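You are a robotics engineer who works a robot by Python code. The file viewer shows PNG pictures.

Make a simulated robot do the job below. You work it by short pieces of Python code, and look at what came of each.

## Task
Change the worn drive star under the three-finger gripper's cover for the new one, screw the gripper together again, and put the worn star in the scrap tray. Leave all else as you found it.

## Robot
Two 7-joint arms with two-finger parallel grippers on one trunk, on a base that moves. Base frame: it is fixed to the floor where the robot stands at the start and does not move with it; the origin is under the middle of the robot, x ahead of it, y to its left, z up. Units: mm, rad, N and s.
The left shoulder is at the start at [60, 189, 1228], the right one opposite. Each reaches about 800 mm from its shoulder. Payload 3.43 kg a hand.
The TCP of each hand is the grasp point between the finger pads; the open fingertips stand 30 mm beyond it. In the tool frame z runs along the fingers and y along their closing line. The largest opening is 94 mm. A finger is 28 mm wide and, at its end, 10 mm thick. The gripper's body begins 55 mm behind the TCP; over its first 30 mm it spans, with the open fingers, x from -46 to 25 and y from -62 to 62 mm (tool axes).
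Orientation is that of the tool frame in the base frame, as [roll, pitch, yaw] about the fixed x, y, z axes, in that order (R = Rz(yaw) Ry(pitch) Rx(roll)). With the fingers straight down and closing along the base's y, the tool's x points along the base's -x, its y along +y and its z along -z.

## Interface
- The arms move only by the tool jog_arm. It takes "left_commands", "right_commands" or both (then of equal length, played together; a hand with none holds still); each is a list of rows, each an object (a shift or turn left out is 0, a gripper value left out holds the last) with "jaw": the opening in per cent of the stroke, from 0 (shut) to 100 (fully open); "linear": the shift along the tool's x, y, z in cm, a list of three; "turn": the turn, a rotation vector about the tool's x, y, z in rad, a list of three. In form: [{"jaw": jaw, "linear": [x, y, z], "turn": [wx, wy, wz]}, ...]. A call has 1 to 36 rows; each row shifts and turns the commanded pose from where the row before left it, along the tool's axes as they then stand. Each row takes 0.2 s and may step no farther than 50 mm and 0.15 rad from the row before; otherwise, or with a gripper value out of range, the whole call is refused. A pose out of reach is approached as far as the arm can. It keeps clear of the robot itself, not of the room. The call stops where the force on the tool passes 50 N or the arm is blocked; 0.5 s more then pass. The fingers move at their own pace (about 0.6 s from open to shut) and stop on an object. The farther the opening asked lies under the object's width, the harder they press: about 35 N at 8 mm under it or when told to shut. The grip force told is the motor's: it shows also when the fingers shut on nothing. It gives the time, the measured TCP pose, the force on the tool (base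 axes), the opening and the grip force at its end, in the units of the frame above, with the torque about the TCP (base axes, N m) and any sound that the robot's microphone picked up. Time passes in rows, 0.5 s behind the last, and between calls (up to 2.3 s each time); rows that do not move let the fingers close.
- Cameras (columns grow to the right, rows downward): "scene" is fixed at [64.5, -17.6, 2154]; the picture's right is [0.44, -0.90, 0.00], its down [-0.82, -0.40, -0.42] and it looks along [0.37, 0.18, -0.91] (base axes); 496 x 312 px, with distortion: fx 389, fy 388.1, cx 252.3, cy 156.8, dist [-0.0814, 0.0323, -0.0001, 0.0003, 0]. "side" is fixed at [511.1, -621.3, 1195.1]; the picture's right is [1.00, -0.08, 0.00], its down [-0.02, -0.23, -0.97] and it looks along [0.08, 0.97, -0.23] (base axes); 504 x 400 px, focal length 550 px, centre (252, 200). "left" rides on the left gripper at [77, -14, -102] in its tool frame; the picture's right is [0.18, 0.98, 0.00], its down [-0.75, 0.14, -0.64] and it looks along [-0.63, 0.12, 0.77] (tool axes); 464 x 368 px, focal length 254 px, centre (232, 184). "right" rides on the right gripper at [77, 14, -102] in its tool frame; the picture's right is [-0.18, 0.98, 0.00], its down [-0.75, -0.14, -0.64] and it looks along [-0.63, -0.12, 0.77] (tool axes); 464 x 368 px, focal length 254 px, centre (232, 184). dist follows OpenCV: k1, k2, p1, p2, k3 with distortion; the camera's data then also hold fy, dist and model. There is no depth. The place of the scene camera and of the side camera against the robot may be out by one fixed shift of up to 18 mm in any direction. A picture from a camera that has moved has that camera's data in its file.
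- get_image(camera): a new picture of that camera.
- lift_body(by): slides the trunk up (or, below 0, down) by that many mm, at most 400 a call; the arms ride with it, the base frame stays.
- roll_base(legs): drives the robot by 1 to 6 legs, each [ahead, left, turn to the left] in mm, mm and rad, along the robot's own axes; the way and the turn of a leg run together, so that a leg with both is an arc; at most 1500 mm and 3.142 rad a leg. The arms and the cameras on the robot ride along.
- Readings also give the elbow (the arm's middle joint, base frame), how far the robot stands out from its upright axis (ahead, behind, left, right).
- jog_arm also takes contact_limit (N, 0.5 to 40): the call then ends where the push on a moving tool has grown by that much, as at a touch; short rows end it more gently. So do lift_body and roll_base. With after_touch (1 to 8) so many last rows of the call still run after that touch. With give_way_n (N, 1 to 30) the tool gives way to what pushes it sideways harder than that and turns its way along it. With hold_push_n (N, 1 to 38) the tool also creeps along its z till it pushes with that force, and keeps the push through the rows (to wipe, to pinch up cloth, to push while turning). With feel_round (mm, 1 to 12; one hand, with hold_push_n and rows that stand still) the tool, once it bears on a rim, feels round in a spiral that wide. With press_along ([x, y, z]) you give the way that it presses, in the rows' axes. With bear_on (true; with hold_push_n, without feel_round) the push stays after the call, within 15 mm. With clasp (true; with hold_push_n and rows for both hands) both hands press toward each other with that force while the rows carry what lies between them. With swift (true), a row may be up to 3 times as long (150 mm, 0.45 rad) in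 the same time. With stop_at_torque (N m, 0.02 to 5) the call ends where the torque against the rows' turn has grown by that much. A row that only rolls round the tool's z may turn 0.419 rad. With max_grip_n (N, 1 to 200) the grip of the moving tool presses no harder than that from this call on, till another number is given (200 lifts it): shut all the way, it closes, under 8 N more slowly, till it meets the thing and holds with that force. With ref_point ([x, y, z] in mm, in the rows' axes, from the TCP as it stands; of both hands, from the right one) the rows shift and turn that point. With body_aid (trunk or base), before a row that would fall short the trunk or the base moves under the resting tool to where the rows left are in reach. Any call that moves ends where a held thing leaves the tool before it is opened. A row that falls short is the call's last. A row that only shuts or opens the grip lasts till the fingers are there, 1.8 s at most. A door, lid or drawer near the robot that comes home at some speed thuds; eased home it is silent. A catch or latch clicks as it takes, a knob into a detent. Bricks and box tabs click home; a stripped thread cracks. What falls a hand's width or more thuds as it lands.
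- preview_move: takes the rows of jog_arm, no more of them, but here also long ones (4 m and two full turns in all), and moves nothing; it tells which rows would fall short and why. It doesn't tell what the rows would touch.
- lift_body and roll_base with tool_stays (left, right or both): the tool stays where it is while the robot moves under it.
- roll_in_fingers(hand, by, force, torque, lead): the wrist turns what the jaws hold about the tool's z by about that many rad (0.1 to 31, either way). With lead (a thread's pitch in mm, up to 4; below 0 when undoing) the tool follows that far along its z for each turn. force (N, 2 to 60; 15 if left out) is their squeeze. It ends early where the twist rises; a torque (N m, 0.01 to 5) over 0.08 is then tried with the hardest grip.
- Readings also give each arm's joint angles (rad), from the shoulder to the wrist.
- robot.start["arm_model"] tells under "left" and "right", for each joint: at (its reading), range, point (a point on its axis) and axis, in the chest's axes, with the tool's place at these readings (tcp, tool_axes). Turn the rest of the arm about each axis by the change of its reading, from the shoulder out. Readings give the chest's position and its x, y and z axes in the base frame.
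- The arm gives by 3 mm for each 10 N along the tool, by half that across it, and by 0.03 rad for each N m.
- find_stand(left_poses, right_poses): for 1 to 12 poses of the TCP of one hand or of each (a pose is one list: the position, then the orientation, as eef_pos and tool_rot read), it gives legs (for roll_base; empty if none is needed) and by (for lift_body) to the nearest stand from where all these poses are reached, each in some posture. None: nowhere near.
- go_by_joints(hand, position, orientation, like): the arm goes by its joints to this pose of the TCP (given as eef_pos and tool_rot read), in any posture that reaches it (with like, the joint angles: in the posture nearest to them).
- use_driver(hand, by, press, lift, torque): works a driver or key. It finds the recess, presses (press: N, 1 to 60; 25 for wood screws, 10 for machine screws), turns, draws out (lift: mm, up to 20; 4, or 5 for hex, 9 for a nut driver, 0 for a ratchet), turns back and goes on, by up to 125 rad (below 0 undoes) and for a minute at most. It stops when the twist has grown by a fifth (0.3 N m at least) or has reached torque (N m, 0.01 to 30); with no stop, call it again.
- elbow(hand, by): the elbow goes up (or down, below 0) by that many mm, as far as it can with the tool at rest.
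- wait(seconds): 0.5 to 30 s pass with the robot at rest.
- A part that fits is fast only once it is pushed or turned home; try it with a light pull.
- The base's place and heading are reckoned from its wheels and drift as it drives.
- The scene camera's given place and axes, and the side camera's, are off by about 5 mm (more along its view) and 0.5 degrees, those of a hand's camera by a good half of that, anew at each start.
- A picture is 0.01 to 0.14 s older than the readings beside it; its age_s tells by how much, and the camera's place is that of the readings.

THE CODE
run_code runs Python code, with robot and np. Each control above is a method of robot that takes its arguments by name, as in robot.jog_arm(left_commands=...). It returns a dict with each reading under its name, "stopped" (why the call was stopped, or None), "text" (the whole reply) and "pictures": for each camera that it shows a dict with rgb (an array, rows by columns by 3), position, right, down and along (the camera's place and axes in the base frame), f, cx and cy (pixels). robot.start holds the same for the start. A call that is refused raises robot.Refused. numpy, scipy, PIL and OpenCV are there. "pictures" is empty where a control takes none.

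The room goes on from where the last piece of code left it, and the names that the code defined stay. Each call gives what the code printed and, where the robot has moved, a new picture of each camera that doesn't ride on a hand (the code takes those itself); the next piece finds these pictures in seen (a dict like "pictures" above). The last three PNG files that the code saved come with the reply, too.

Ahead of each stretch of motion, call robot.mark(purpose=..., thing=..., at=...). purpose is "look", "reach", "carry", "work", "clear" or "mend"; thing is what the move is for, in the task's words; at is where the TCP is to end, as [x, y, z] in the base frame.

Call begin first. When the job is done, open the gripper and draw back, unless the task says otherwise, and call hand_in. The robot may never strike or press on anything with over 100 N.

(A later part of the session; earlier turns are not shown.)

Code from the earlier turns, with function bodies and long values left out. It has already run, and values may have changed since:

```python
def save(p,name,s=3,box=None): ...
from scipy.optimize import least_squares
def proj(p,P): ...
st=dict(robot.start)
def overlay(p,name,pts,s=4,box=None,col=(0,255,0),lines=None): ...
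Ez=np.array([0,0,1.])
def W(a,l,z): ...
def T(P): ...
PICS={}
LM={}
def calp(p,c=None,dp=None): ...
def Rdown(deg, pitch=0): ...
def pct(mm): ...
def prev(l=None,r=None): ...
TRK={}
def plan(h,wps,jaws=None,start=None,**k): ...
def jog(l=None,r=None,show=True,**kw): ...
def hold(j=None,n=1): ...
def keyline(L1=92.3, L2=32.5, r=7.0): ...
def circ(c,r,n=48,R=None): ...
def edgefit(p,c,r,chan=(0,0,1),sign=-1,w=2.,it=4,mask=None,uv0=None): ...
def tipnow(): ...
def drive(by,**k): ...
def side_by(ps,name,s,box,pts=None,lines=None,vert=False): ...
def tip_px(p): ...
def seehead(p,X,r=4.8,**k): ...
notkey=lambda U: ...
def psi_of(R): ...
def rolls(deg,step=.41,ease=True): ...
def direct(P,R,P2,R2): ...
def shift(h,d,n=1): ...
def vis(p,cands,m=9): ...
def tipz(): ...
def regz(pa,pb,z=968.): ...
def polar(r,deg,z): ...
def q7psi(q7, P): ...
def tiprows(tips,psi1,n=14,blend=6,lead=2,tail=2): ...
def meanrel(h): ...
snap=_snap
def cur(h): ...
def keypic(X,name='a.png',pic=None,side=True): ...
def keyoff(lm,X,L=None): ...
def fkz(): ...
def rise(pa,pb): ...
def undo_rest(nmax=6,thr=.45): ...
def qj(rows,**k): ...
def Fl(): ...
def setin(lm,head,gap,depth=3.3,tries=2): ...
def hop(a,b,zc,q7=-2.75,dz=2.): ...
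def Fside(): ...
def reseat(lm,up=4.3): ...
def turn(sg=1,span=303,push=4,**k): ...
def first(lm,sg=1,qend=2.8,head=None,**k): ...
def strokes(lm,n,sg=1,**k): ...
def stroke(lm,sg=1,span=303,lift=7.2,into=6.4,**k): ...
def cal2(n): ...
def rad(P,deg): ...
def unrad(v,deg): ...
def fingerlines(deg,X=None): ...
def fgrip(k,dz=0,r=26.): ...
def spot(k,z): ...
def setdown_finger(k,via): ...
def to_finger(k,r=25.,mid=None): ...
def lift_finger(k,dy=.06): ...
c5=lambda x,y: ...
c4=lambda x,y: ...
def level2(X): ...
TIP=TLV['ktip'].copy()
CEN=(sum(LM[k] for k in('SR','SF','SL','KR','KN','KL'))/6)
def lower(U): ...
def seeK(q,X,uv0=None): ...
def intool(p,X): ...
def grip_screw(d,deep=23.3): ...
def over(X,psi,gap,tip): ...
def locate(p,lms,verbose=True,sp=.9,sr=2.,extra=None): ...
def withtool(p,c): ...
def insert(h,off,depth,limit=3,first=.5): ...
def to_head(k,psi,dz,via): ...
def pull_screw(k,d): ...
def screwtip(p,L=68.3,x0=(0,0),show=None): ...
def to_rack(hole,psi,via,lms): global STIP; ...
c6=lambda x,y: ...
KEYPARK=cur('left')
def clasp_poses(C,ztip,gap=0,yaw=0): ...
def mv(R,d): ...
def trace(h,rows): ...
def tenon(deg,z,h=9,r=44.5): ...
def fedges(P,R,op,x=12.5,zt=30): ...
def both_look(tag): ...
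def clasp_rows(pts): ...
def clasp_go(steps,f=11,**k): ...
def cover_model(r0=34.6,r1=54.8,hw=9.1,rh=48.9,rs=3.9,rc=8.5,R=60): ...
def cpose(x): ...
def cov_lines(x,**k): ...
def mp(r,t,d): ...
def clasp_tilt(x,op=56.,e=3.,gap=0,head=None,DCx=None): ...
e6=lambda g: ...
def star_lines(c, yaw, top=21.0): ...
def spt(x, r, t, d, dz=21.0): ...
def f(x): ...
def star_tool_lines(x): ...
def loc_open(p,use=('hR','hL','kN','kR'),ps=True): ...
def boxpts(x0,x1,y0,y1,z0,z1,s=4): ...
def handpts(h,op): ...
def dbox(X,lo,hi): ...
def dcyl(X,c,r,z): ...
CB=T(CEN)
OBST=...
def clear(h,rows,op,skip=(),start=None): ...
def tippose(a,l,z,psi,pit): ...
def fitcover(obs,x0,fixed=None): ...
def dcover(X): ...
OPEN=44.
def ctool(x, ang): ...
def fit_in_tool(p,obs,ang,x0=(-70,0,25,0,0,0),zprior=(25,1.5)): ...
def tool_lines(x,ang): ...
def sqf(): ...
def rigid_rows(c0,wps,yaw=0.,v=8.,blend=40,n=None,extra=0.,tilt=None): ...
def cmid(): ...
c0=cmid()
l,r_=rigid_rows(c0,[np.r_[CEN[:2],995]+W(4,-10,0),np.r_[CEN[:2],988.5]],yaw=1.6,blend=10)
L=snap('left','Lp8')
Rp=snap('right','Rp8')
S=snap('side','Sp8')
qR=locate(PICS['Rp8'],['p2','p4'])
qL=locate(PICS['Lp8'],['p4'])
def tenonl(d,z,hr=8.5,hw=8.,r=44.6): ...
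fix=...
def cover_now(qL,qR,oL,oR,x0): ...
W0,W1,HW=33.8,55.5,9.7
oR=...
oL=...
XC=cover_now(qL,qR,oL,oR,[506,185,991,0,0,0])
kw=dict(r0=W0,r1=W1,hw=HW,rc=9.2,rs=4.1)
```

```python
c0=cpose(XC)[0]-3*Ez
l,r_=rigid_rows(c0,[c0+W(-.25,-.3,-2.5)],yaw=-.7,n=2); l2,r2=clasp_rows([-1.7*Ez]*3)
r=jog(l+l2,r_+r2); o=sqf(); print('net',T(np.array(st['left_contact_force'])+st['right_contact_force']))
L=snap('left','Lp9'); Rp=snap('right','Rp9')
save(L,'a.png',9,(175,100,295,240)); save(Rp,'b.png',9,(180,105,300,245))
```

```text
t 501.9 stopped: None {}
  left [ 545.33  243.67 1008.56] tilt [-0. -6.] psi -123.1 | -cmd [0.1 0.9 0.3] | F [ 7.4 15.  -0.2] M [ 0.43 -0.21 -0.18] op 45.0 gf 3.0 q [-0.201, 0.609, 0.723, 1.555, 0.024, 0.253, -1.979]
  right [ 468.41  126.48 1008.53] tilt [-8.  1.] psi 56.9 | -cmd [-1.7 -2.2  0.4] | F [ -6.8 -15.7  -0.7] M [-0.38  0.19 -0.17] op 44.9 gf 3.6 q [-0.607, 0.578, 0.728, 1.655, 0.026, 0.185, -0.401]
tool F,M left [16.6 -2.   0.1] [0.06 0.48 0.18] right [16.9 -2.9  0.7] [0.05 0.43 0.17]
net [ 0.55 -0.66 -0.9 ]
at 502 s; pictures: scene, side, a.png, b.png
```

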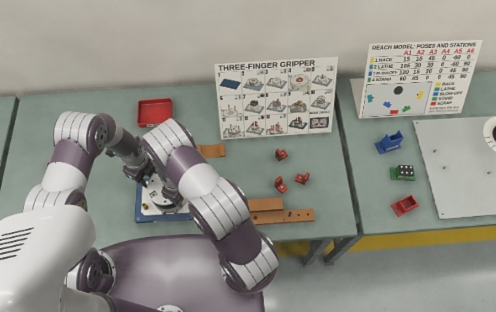

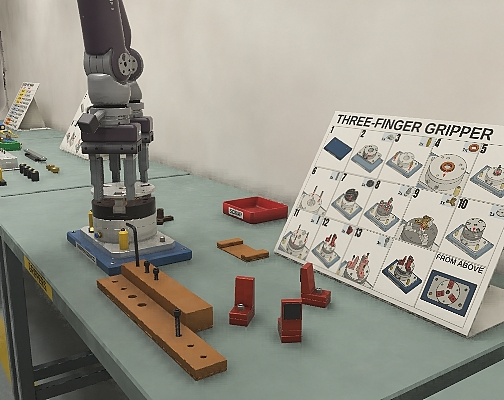

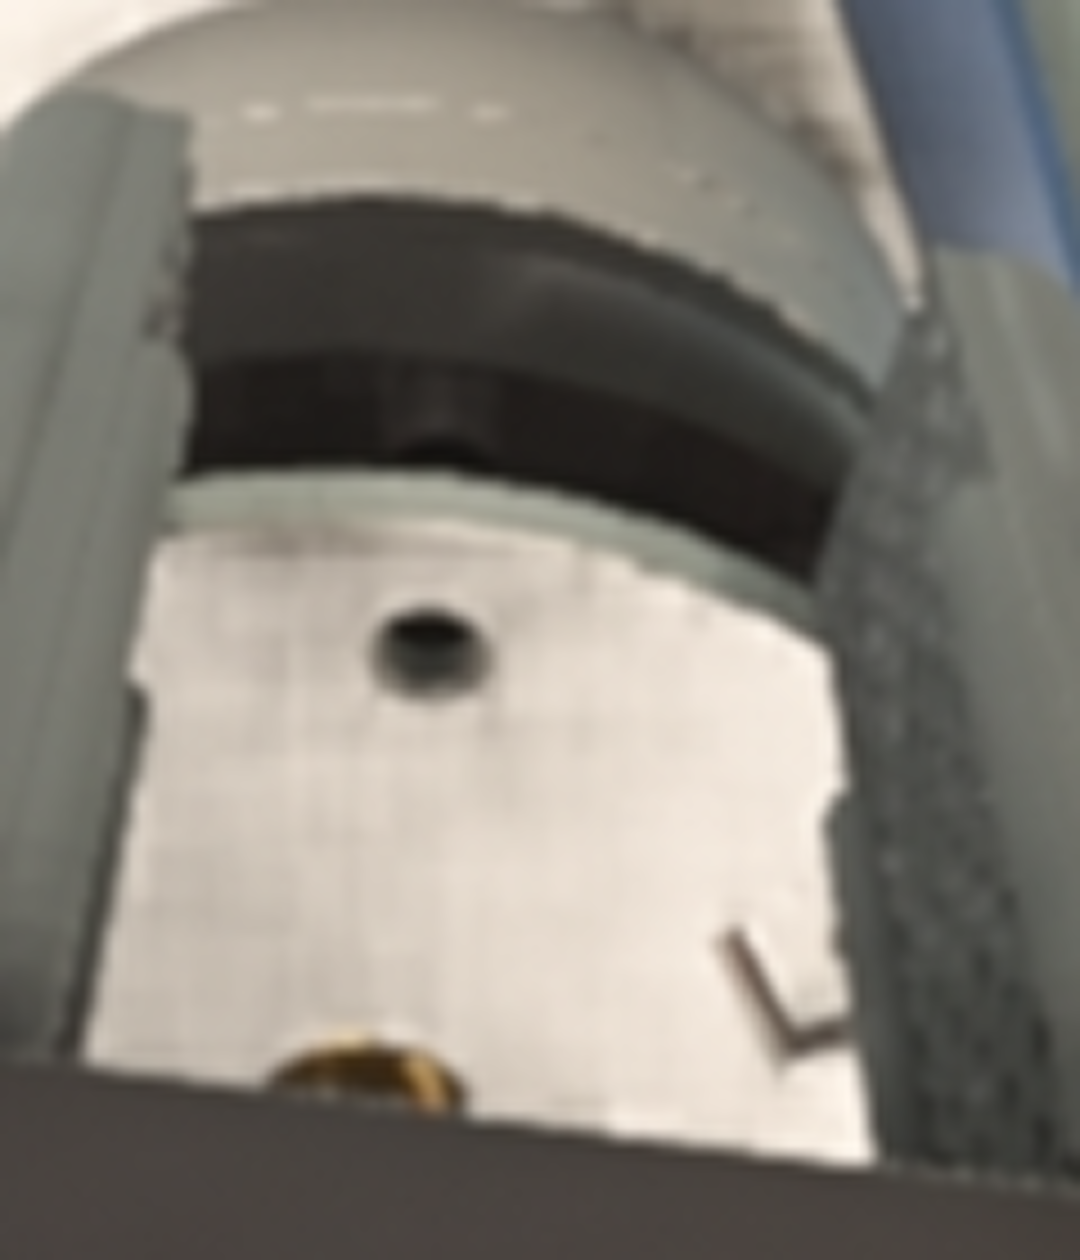

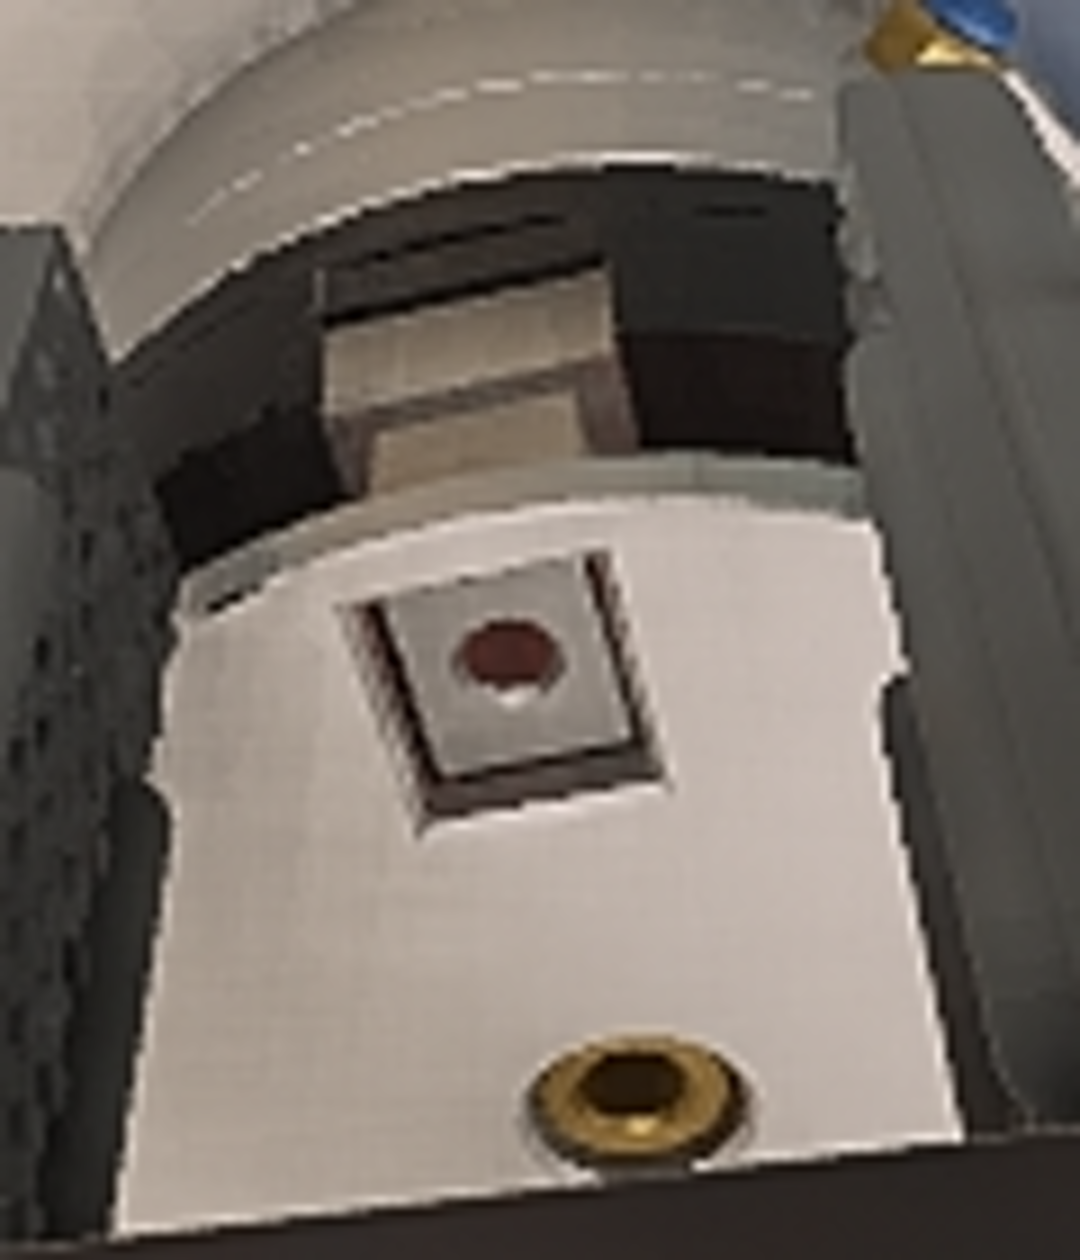

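```python
l2,r2=clasp_rows([-d*Ez for d in(1.5,2,2.5,3,3,2.3,1.5,.8)])
r=jog(l2,r2); o=sqf(); print('net',T(np.array(st['left_contact_force'])+st['right_contact_force']))
L=snap('left','Lp10'); Rp=snap('right','Rp10'); S=snap('side','Sp10')
save(L,'a.png',9,(175,100,295,240)); save(Rp,'b.png',9,(180,105,300,245)); save(S,'c.png',12,(65,150,185,250))
```

```text
t 503.7 stopped: None {}
  left [543.84 244.26 992.02] tilt [-2. -6.] psi -123.1 | -cmd [-1.2  0.7  0.6] | F [ 7.8 19.   2.1] M [ 0.47 -0.18 -0.28] op 45.0 gf 3.5 q [-0.202, 0.661, 0.728, 1.52, 0.019, 0.232, -1.974]
  right [468.81 127.46 992.79] tilt [-9. -1.] psi 56.8 | -cmd [-0.7 -0.7  1.2] | F [ -7.  -18.1   5.1] M [-0.43  0.2  -0.21] op 44.9 gf 3.4 q [-0.607, 0.632, 0.733, 1.62, 0.026, 0.164, -0.4]
tool F,M left [20.2 -3.9 -2.2] [0.11 0.49 0.28] right [19. -4. -5.] [0.07 0.47 0.21]
net [0.77 0.95 7.2 ]
at 504 s; pictures: scene, side, a.png, b.png, c.png
```

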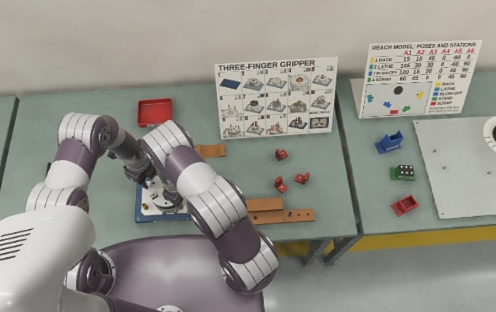

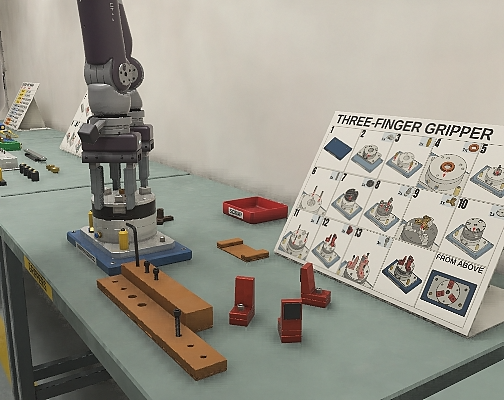

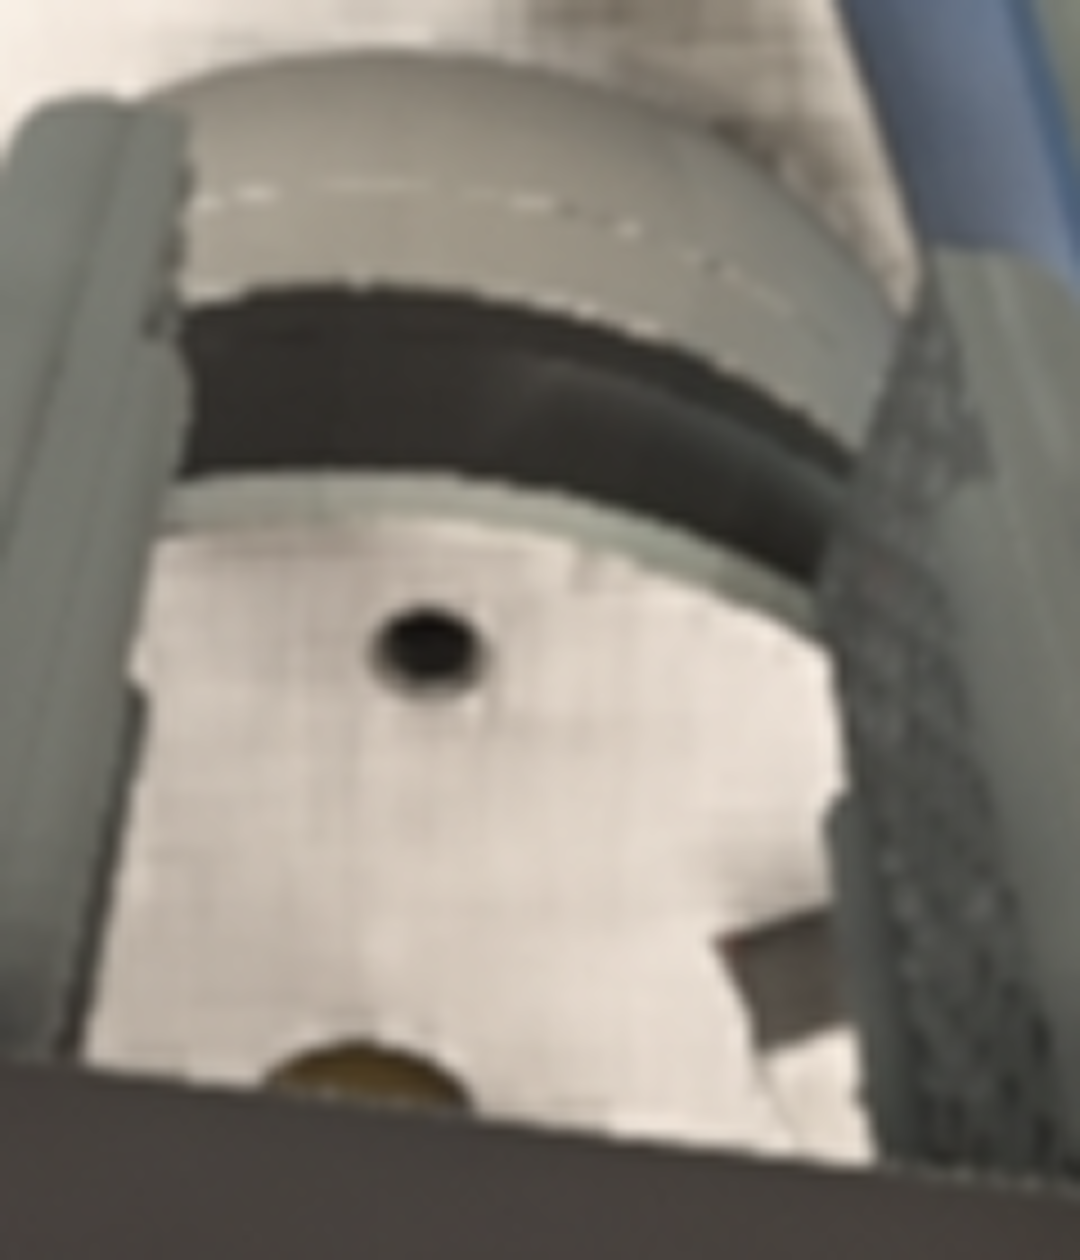

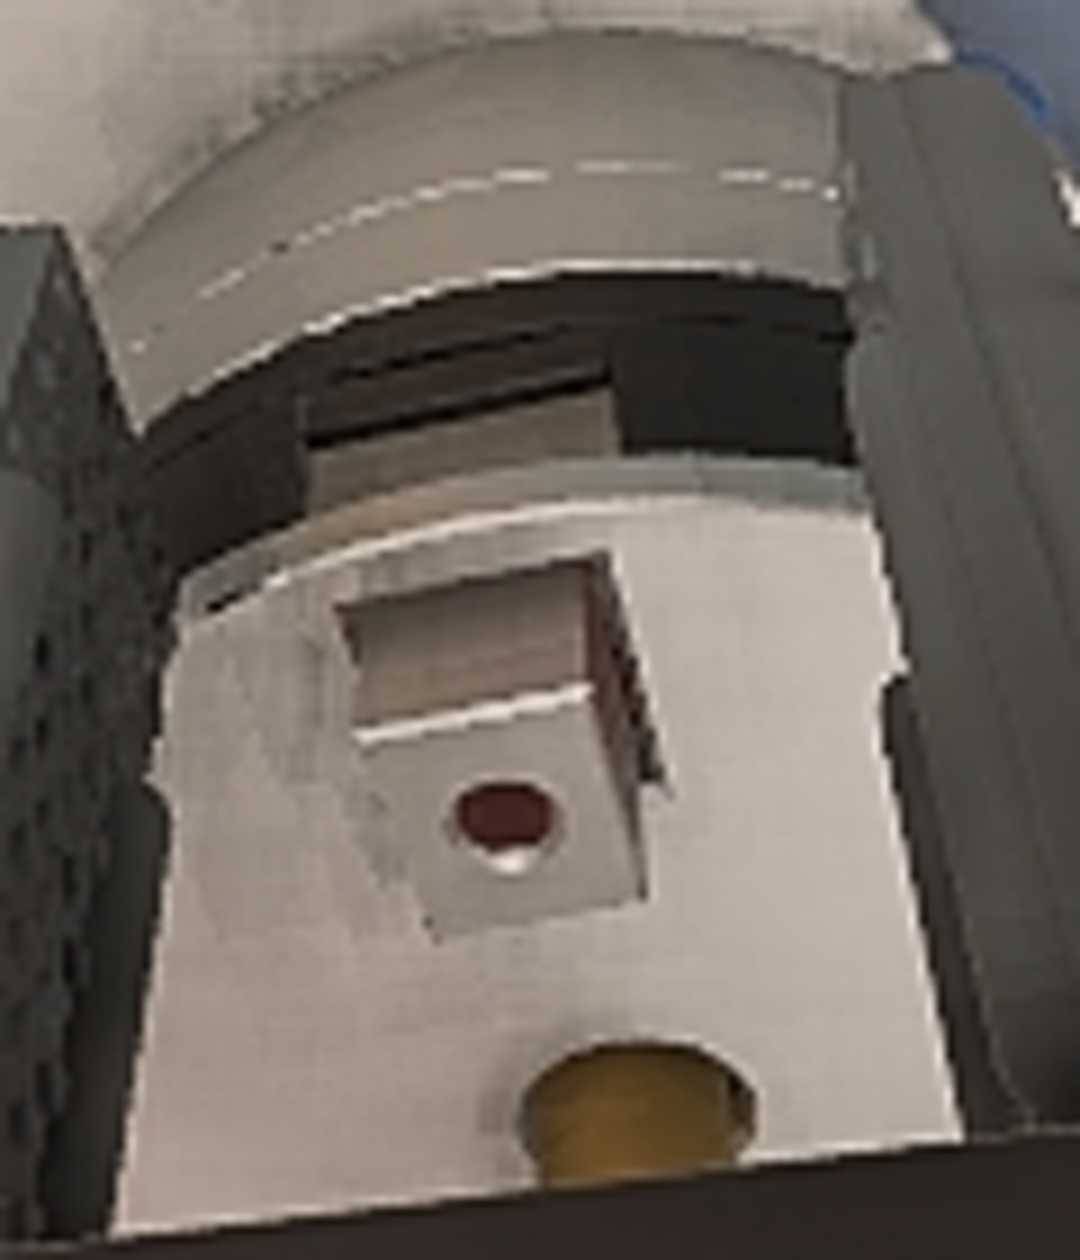

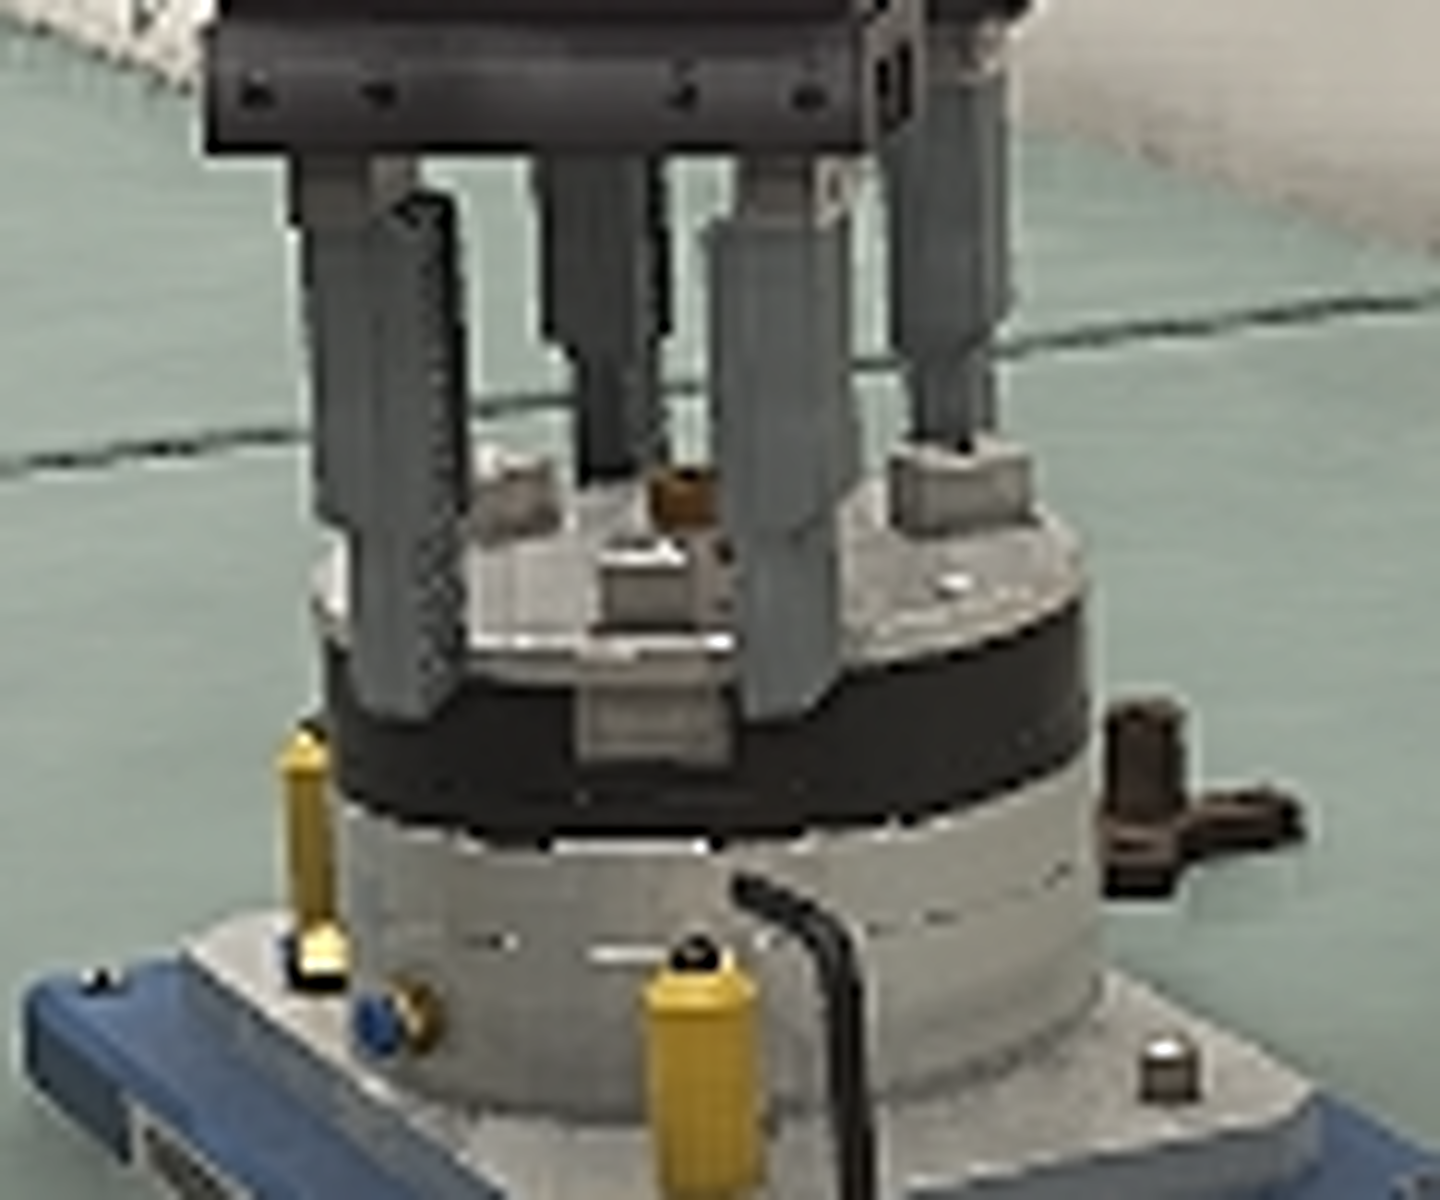

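```python
q=calp(PICS['Rp10']); uvR,_=edgefit(q,LM['hR'],3.1,(0,1,1),+1,w=3.)
qR=locate(PICS['Rp10'],['p2','p4'],extra={'hR':uvR}); qL=locate(PICS['Lp10'],['p4'])
oR2=[(np.array(uv)/9+(180,105),m) for uv,m in(((331,605),mp(W1,HW,240)),((619,545),mp(W1,-HW,240)),((673,795),mp(W0,-HW,240)),((641,1106),mp(0,0,0)))]
oL2=[(np.array(uv)/9+(175,100),m) for uv,m in(((428,657),mp(48.9,0,60)),((713,937),mp(W0,HW,0)))]
XC=cover_now(qL,qR,oL2,oR2,[506,185,968,0,0,0])
seat=np.r_[T(CEN)[:2],967.8,0,0,0]
overlay(qR,'b.png',None,11,(180,105,300,245),lines=cov_lines(seat,**kw)+[tenonl(240,979.4,9,7.6),circ(np.r_[CEN[:2],941],60,120)]); overlay(qL,'a.png',None,11,(175,100,295,240),lines=cov_lines(seat,**kw)+[circ(np.r_[CEN[:2],941],60,120),tenonl(0,979.4,9,7.6)])
```

```text
locate [ 0.56  0.53 -0.71 -3.59 -0.25  0.05] res {'p2': 0.2, 'p4': 0.3, 'hR': 0.3}
locate [ 0.82  0.81  0.8   1.1  -1.24  0.11] res {'p4': 0.0}
cover-seat [-1.06 -0.13] top z 968.11 tilt/yaw [-0.34  0.06  0.06] res [-0.8 -0.  -0.1  0.2  3.2 -1.8 -0.1  4.7  0.4  0.6 -0.3 -0.8  0.4  0.4  0.3 -0.4]
  centre in tool [-69.06  -0.3   24.57] tool [543.5 242.8 992.2]
  centre in tool [-68.41  -0.11  24.08] tool [468.2 127.9 992.8]
at 504 s; pictures: b.png, a.png
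```

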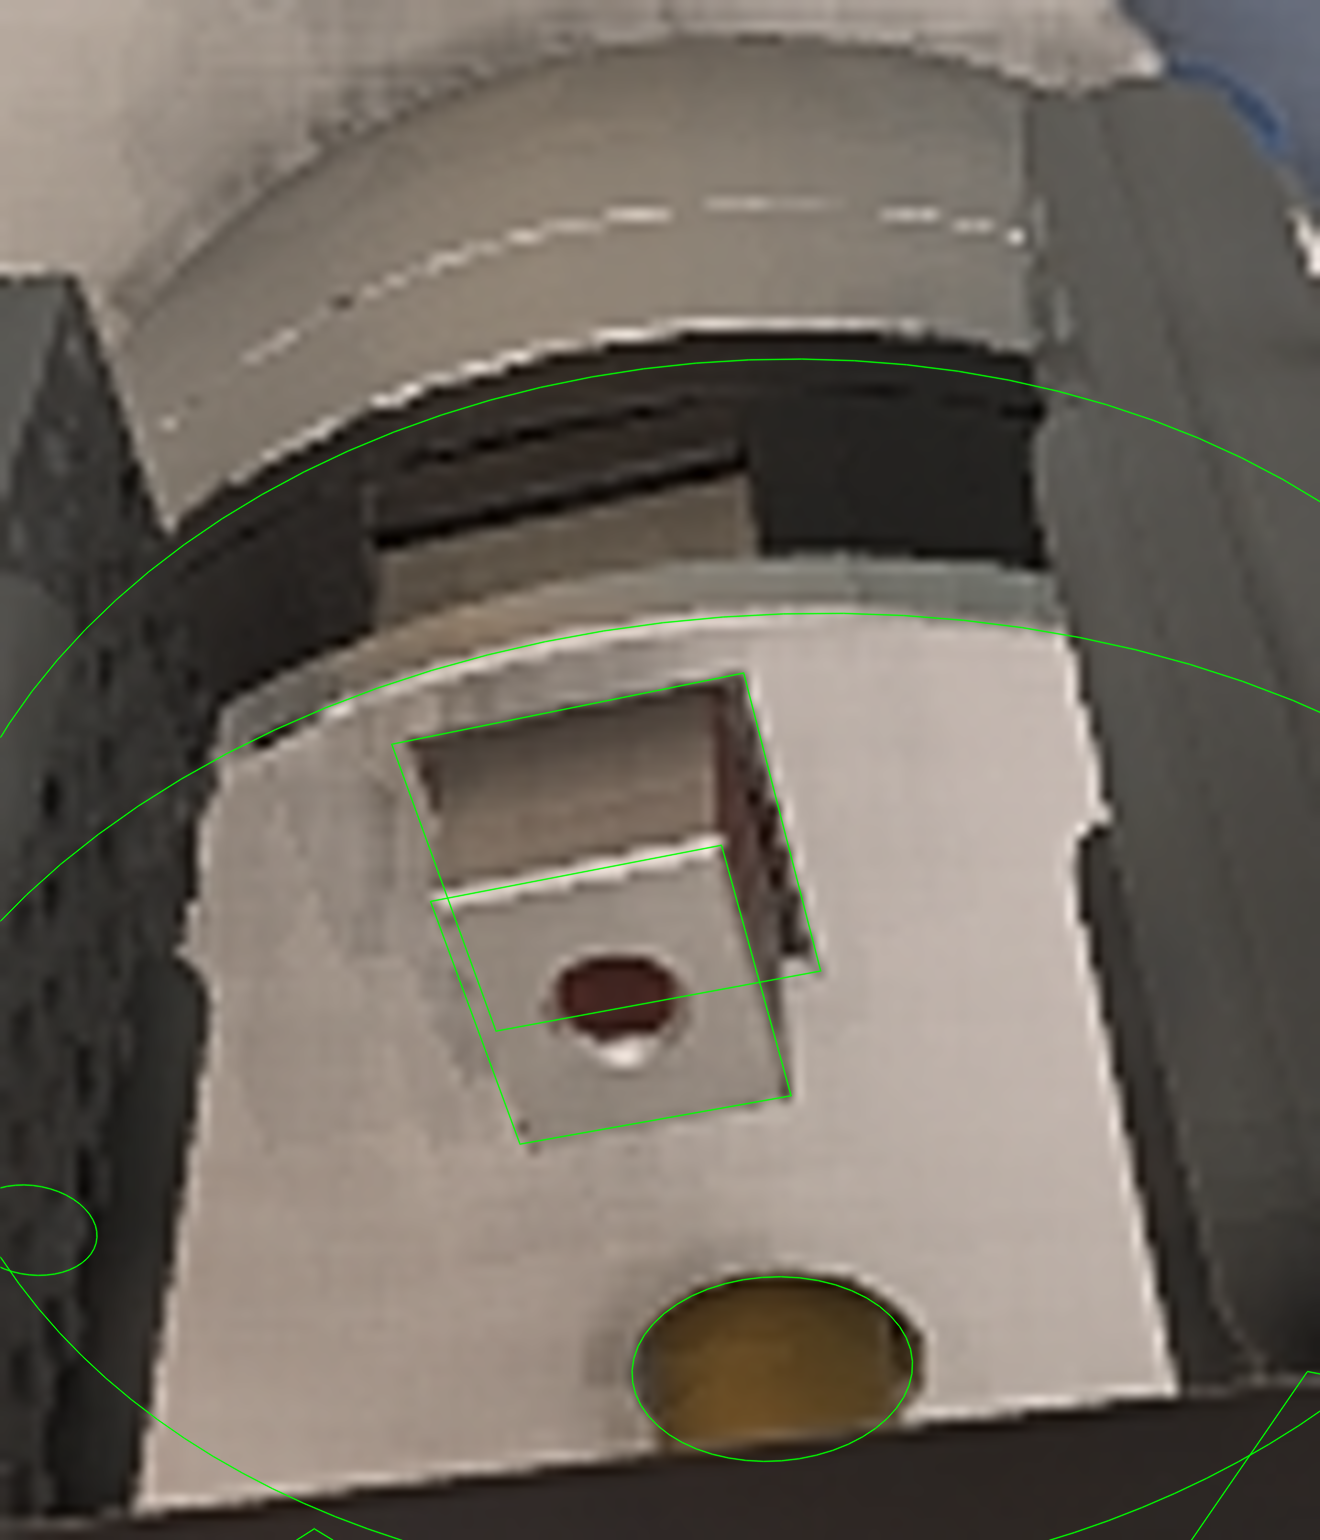

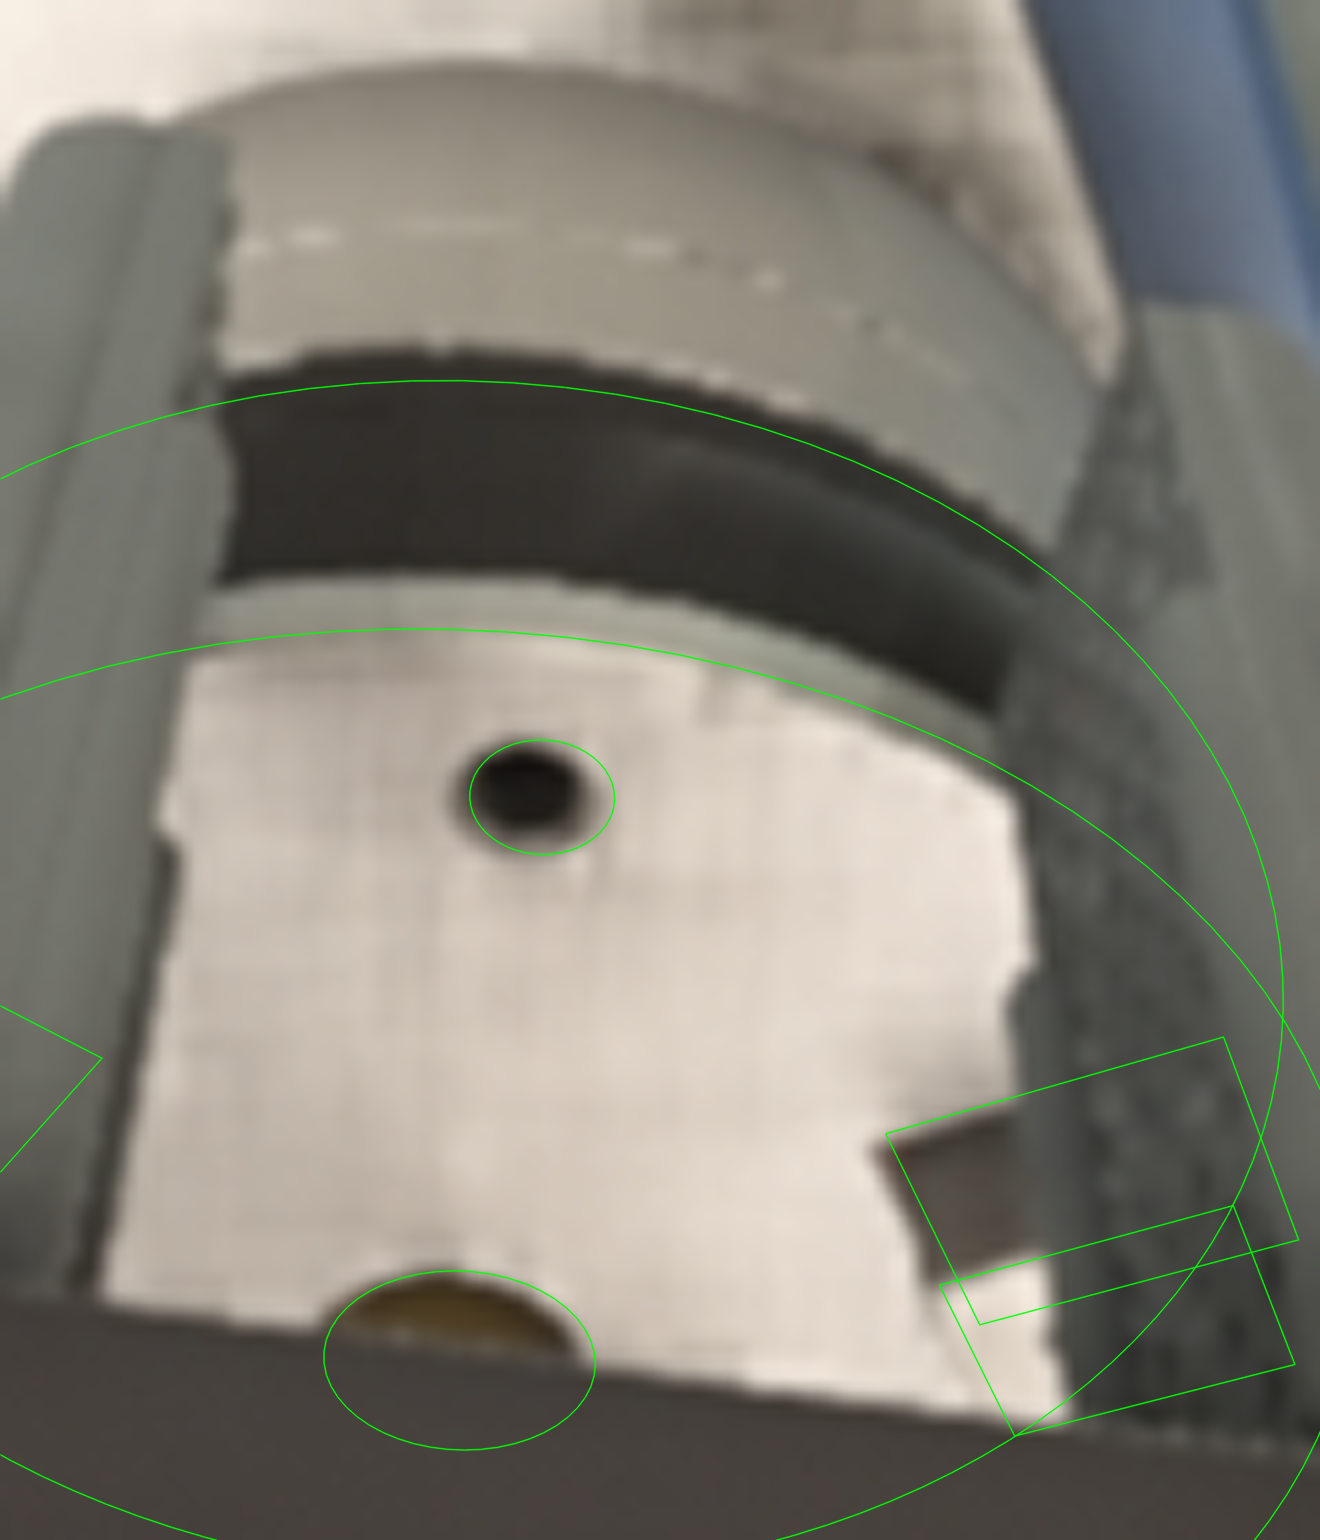

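```python
q1=locate(PICS['Rt1'],['s2']); 
def leanfit(obs,hole,depth,L=46.,x0=(0,0)):
    # head-top centre from its picture(s); screw pivots in the hole
    def f(x):
        X=np.r_[hole[:2]+x,hole[2]-depth+L]; return np.ravel([(proj(q,X)[0]-uv)/sg for q,uv,sg in obs])
    s=least_squares(f,x0); return np.r_[hole[:2]+s.x,hole[2]-depth+L],s.fun
uv,dr=edgefit(q1,LM['s1']+W(0,0,36.5),4.0,(1,1,1),-1,w=3,uv0=(893/3,207/3)); print(uv*3,dr)
qs=calp(PICS['St1']); u,v=proj(qs,LM['t1'])[0].astype(int)
X,e=leanfit([(q1,np.array([893/3,207/3]),.5),(qs,np.array([u-40+555/7,v-80+864/7]),.7)],LM['s1'],9.); print(T(X-LM['s1']),e); HS1=X
overlay(q1,'a.png',[X],14,(270,35,325,90),lines=[circ(X,5),circ(LM['s1'],3.6)])
S=calp(PICS['Sp10']); overlay(S,'b.png',[X,LM['s1'],LM['t2']+18*Ez,LM['t3']+18*Ez],12,(120,215,200,345),lines=[KEYPARK[0]+(TIP+keyline())@KEYPARK[1].T])
```

```text
locate [-0.93 -1.04 -0.42 -1.3   0.79  0.79] res {'s2': 0.1}
[890.92 208.73] -1.009304038954204
[ 0.23 -1.09 37.  ] [ 0.55  0.22  1.24 -0.11]
at 504 s; pictures: a.png, b.png
```

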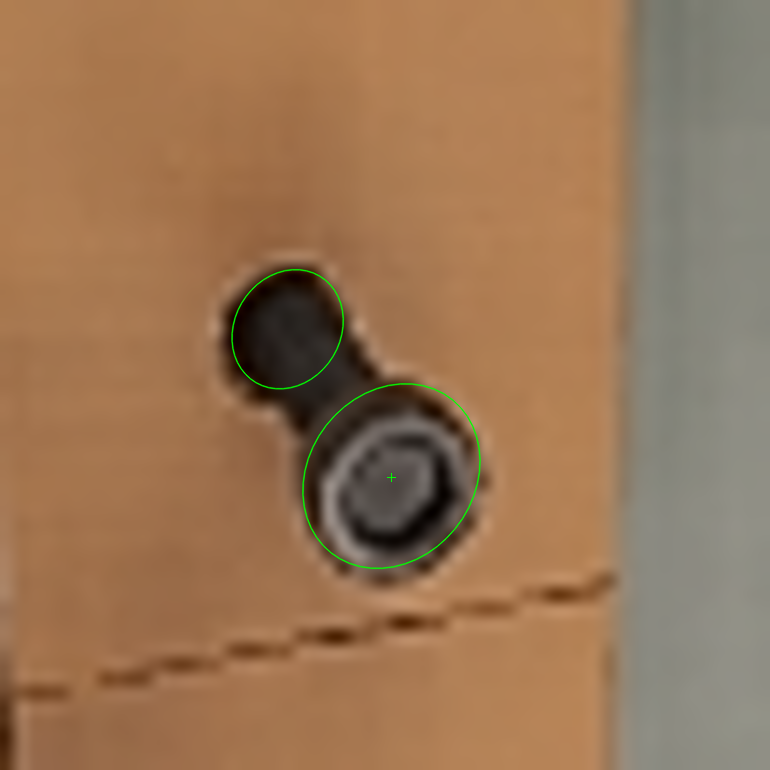

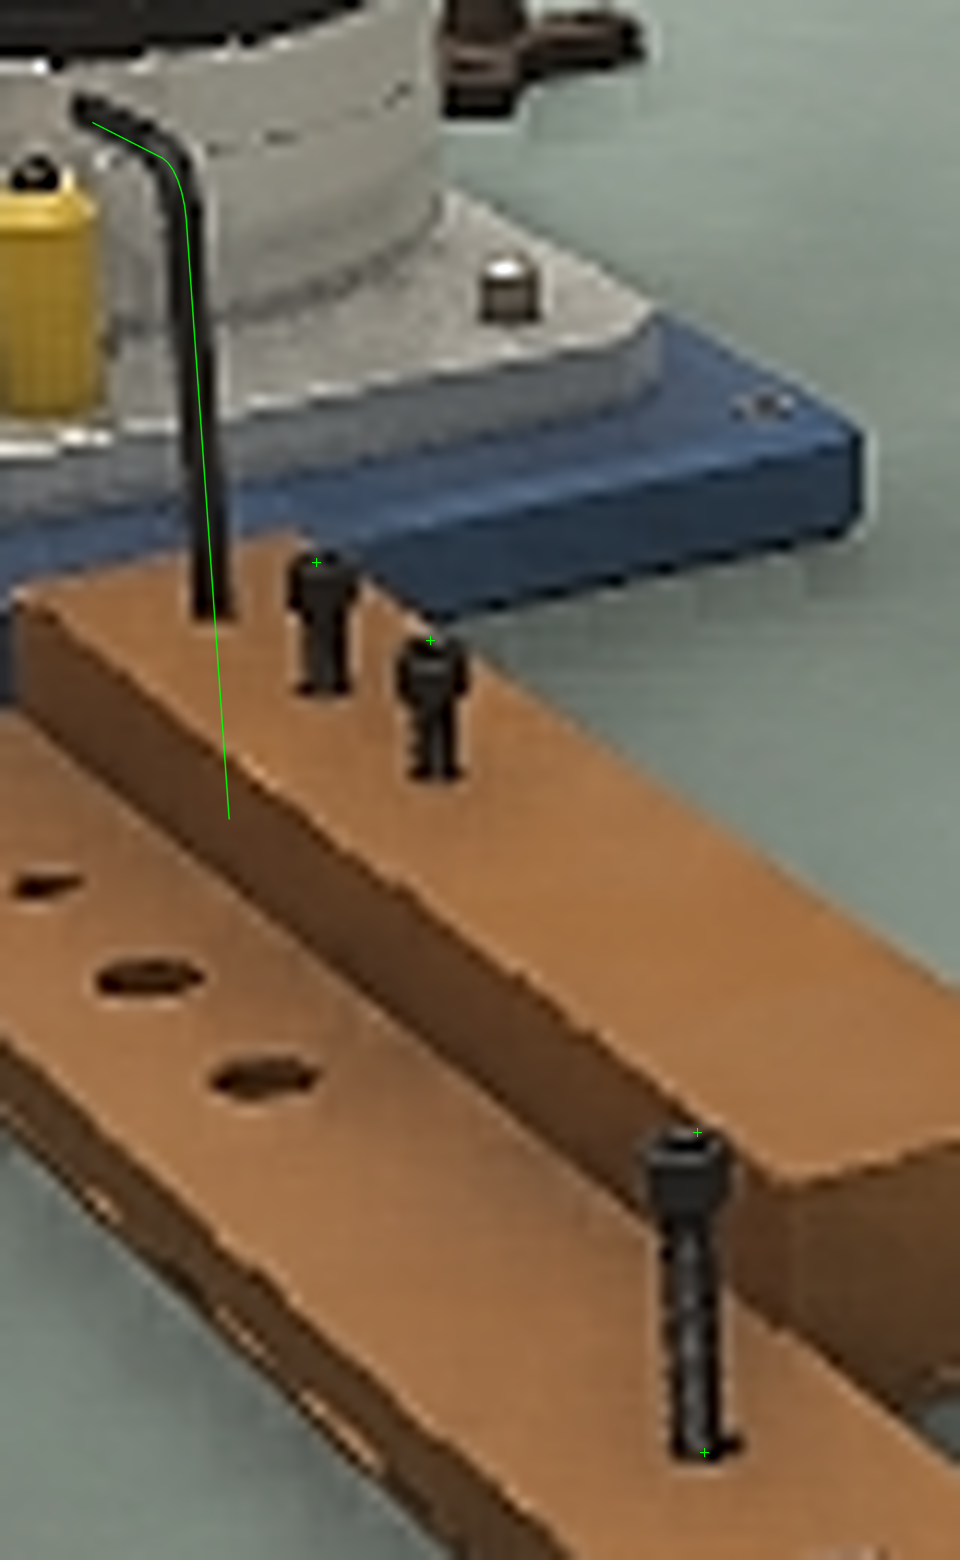

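```python
robot.mark(purpose='clear',thing='cover, seated',at=(cur('right')[0]+35*Ez).tolist())
l,r_=clasp_rows([W(.7,-.15,.6),W(0,0,0)])
rel=[{'linear':[.25,0,0]},{'linear':[.35,0,0]},{'linear':[.3,0,-.2]}]
r=jog(l+rel,r_+rel)
Rp=snap('right','Rp11'); q=calp(Rp); uvR,_=edgefit(q,LM['hR'],3.1,(0,1,1),+1,w=3.); qR=locate(Rp,['p2','p4'],extra={'hR':uvR})
overlay(qR,'b.png',None,10,(180,115,300,255),lines=cov_lines(seat,**kw))
Pl,Rl=TRK['left']['cmd']; Pr,Rr=TRK['right']['cmd']
Rk=Rdown(-90,3.3); gk=(KEYPARK[0]+W(0,1.8,0)-Rk[:,2]*36,Rk)
gs=(HS1+W(-.5,0,-1)+(23.3+14)*Ez,Rdown(90))
rowsL=plan('left',[(Pl+W(1,2,45),None),(gk[0]+W(6,22,40),Rk),gk],jaws=[(.9,pct(20))],v=30,blend=25)
rowsR=plan('right',[(Pr+W(-2,-6,30),None),(gs[0]+W(3,14,68),gs[1]),gs],jaws=[(.9,pct(23))],v=36,blend=30)
rowsL=hold(None,1)+rowsL
a,b=trace('left',rowsL+hold(None,max(0,len(rowsR)-len(rowsL)))),trace('right',rowsR+hold(None,max(0,len(rowsL)-len(rowsR)))); print(np.c_[a,b,np.linalg.norm((a-b)[:,:2],axis=1)].round(0))
OBST.pop('cover'); OBST['body']=lambda X:dcyl(X,CB,60.5,968)
clear('left',rowsL[3:],44,start=None if 0 else clear('left',rowsL[:3],44,skip=OBST)); clear('right',rowsR,44); _=prev(rowsL,rowsR)
```

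```text
t 505.9 stopped: None {}
  left [547.33 247.96 993.23] tilt [-10. -18.] psi -122.7 | -cmd [-2.6 -2.5 -1. ] | F [ 0.6 -1.2  0.4] M [0.01 0.   0.01] op 44.1 gf 0.0 q [-0.182, 0.661, 0.726, 1.51, 0.075, 0.253, -2.042]
  right [470.23 123.93 993.68] tilt [11. 21.] psi 57.3 | -cmd [ 4.4  3.3 -0.6] | F [0.1 0.3 0.9] M [-0.03 -0.03  0.01] op 43.9 gf 0.0 q [-0.595, 0.602, 0.759, 1.635, 0.086, 0.124, -0.48]
locate [ 1.71  1.62 -0.9  -1.62  2.15 -0.52] res {'p2': 0.2, 'p4': 0.1, 'hR': 0.3}
[[ 550.  251.  994.  465.  118. 1009.  158.]
 [ 550.  251. 1007.  462.   98. 1024.  177.]
 [ 550.  250. 1030.  457.   65. 1023.  207.]
 [ 541.  228. 1039.  453.   32. 1022.  215.]
 [ 531.  203. 1039.  448.   -1. 1021.  220.]
 [ 520.  177. 1039.  444.  -34. 1020.  224.]
 [ 510.  152. 1039.  439.  -67. 1019.  230.]
 [ 500.  126. 1039.  435. -100. 1018.  235.]
 [ 489.  101. 1039.  430. -133. 1017.  241.]
 [ 479.   75. 1039.  426. -166. 1016.  247.]
 [ 469.   50. 1038.  421. -198. 1010.  252.]
 [ 461.   28. 1025.  419. -214.  983.  246.]
 [ 458.   18. 1007.  417. -219.  958.  240.]
 [ 457.   13.  999.  417. -221.  947.  238.]]
left {}
left {('tip', 'tenons'): (24.0, 0), ('tip', 'key'): (16.8, 10)}
right {('tip', 'body'): (8.6, 0), ('tip', 'tenons'): (13.2, 0), ('finger', 'tenons'): (20.2, 0)}
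14 14 every row is in reach
at 506 s; pictures: scene, side, b.png
```

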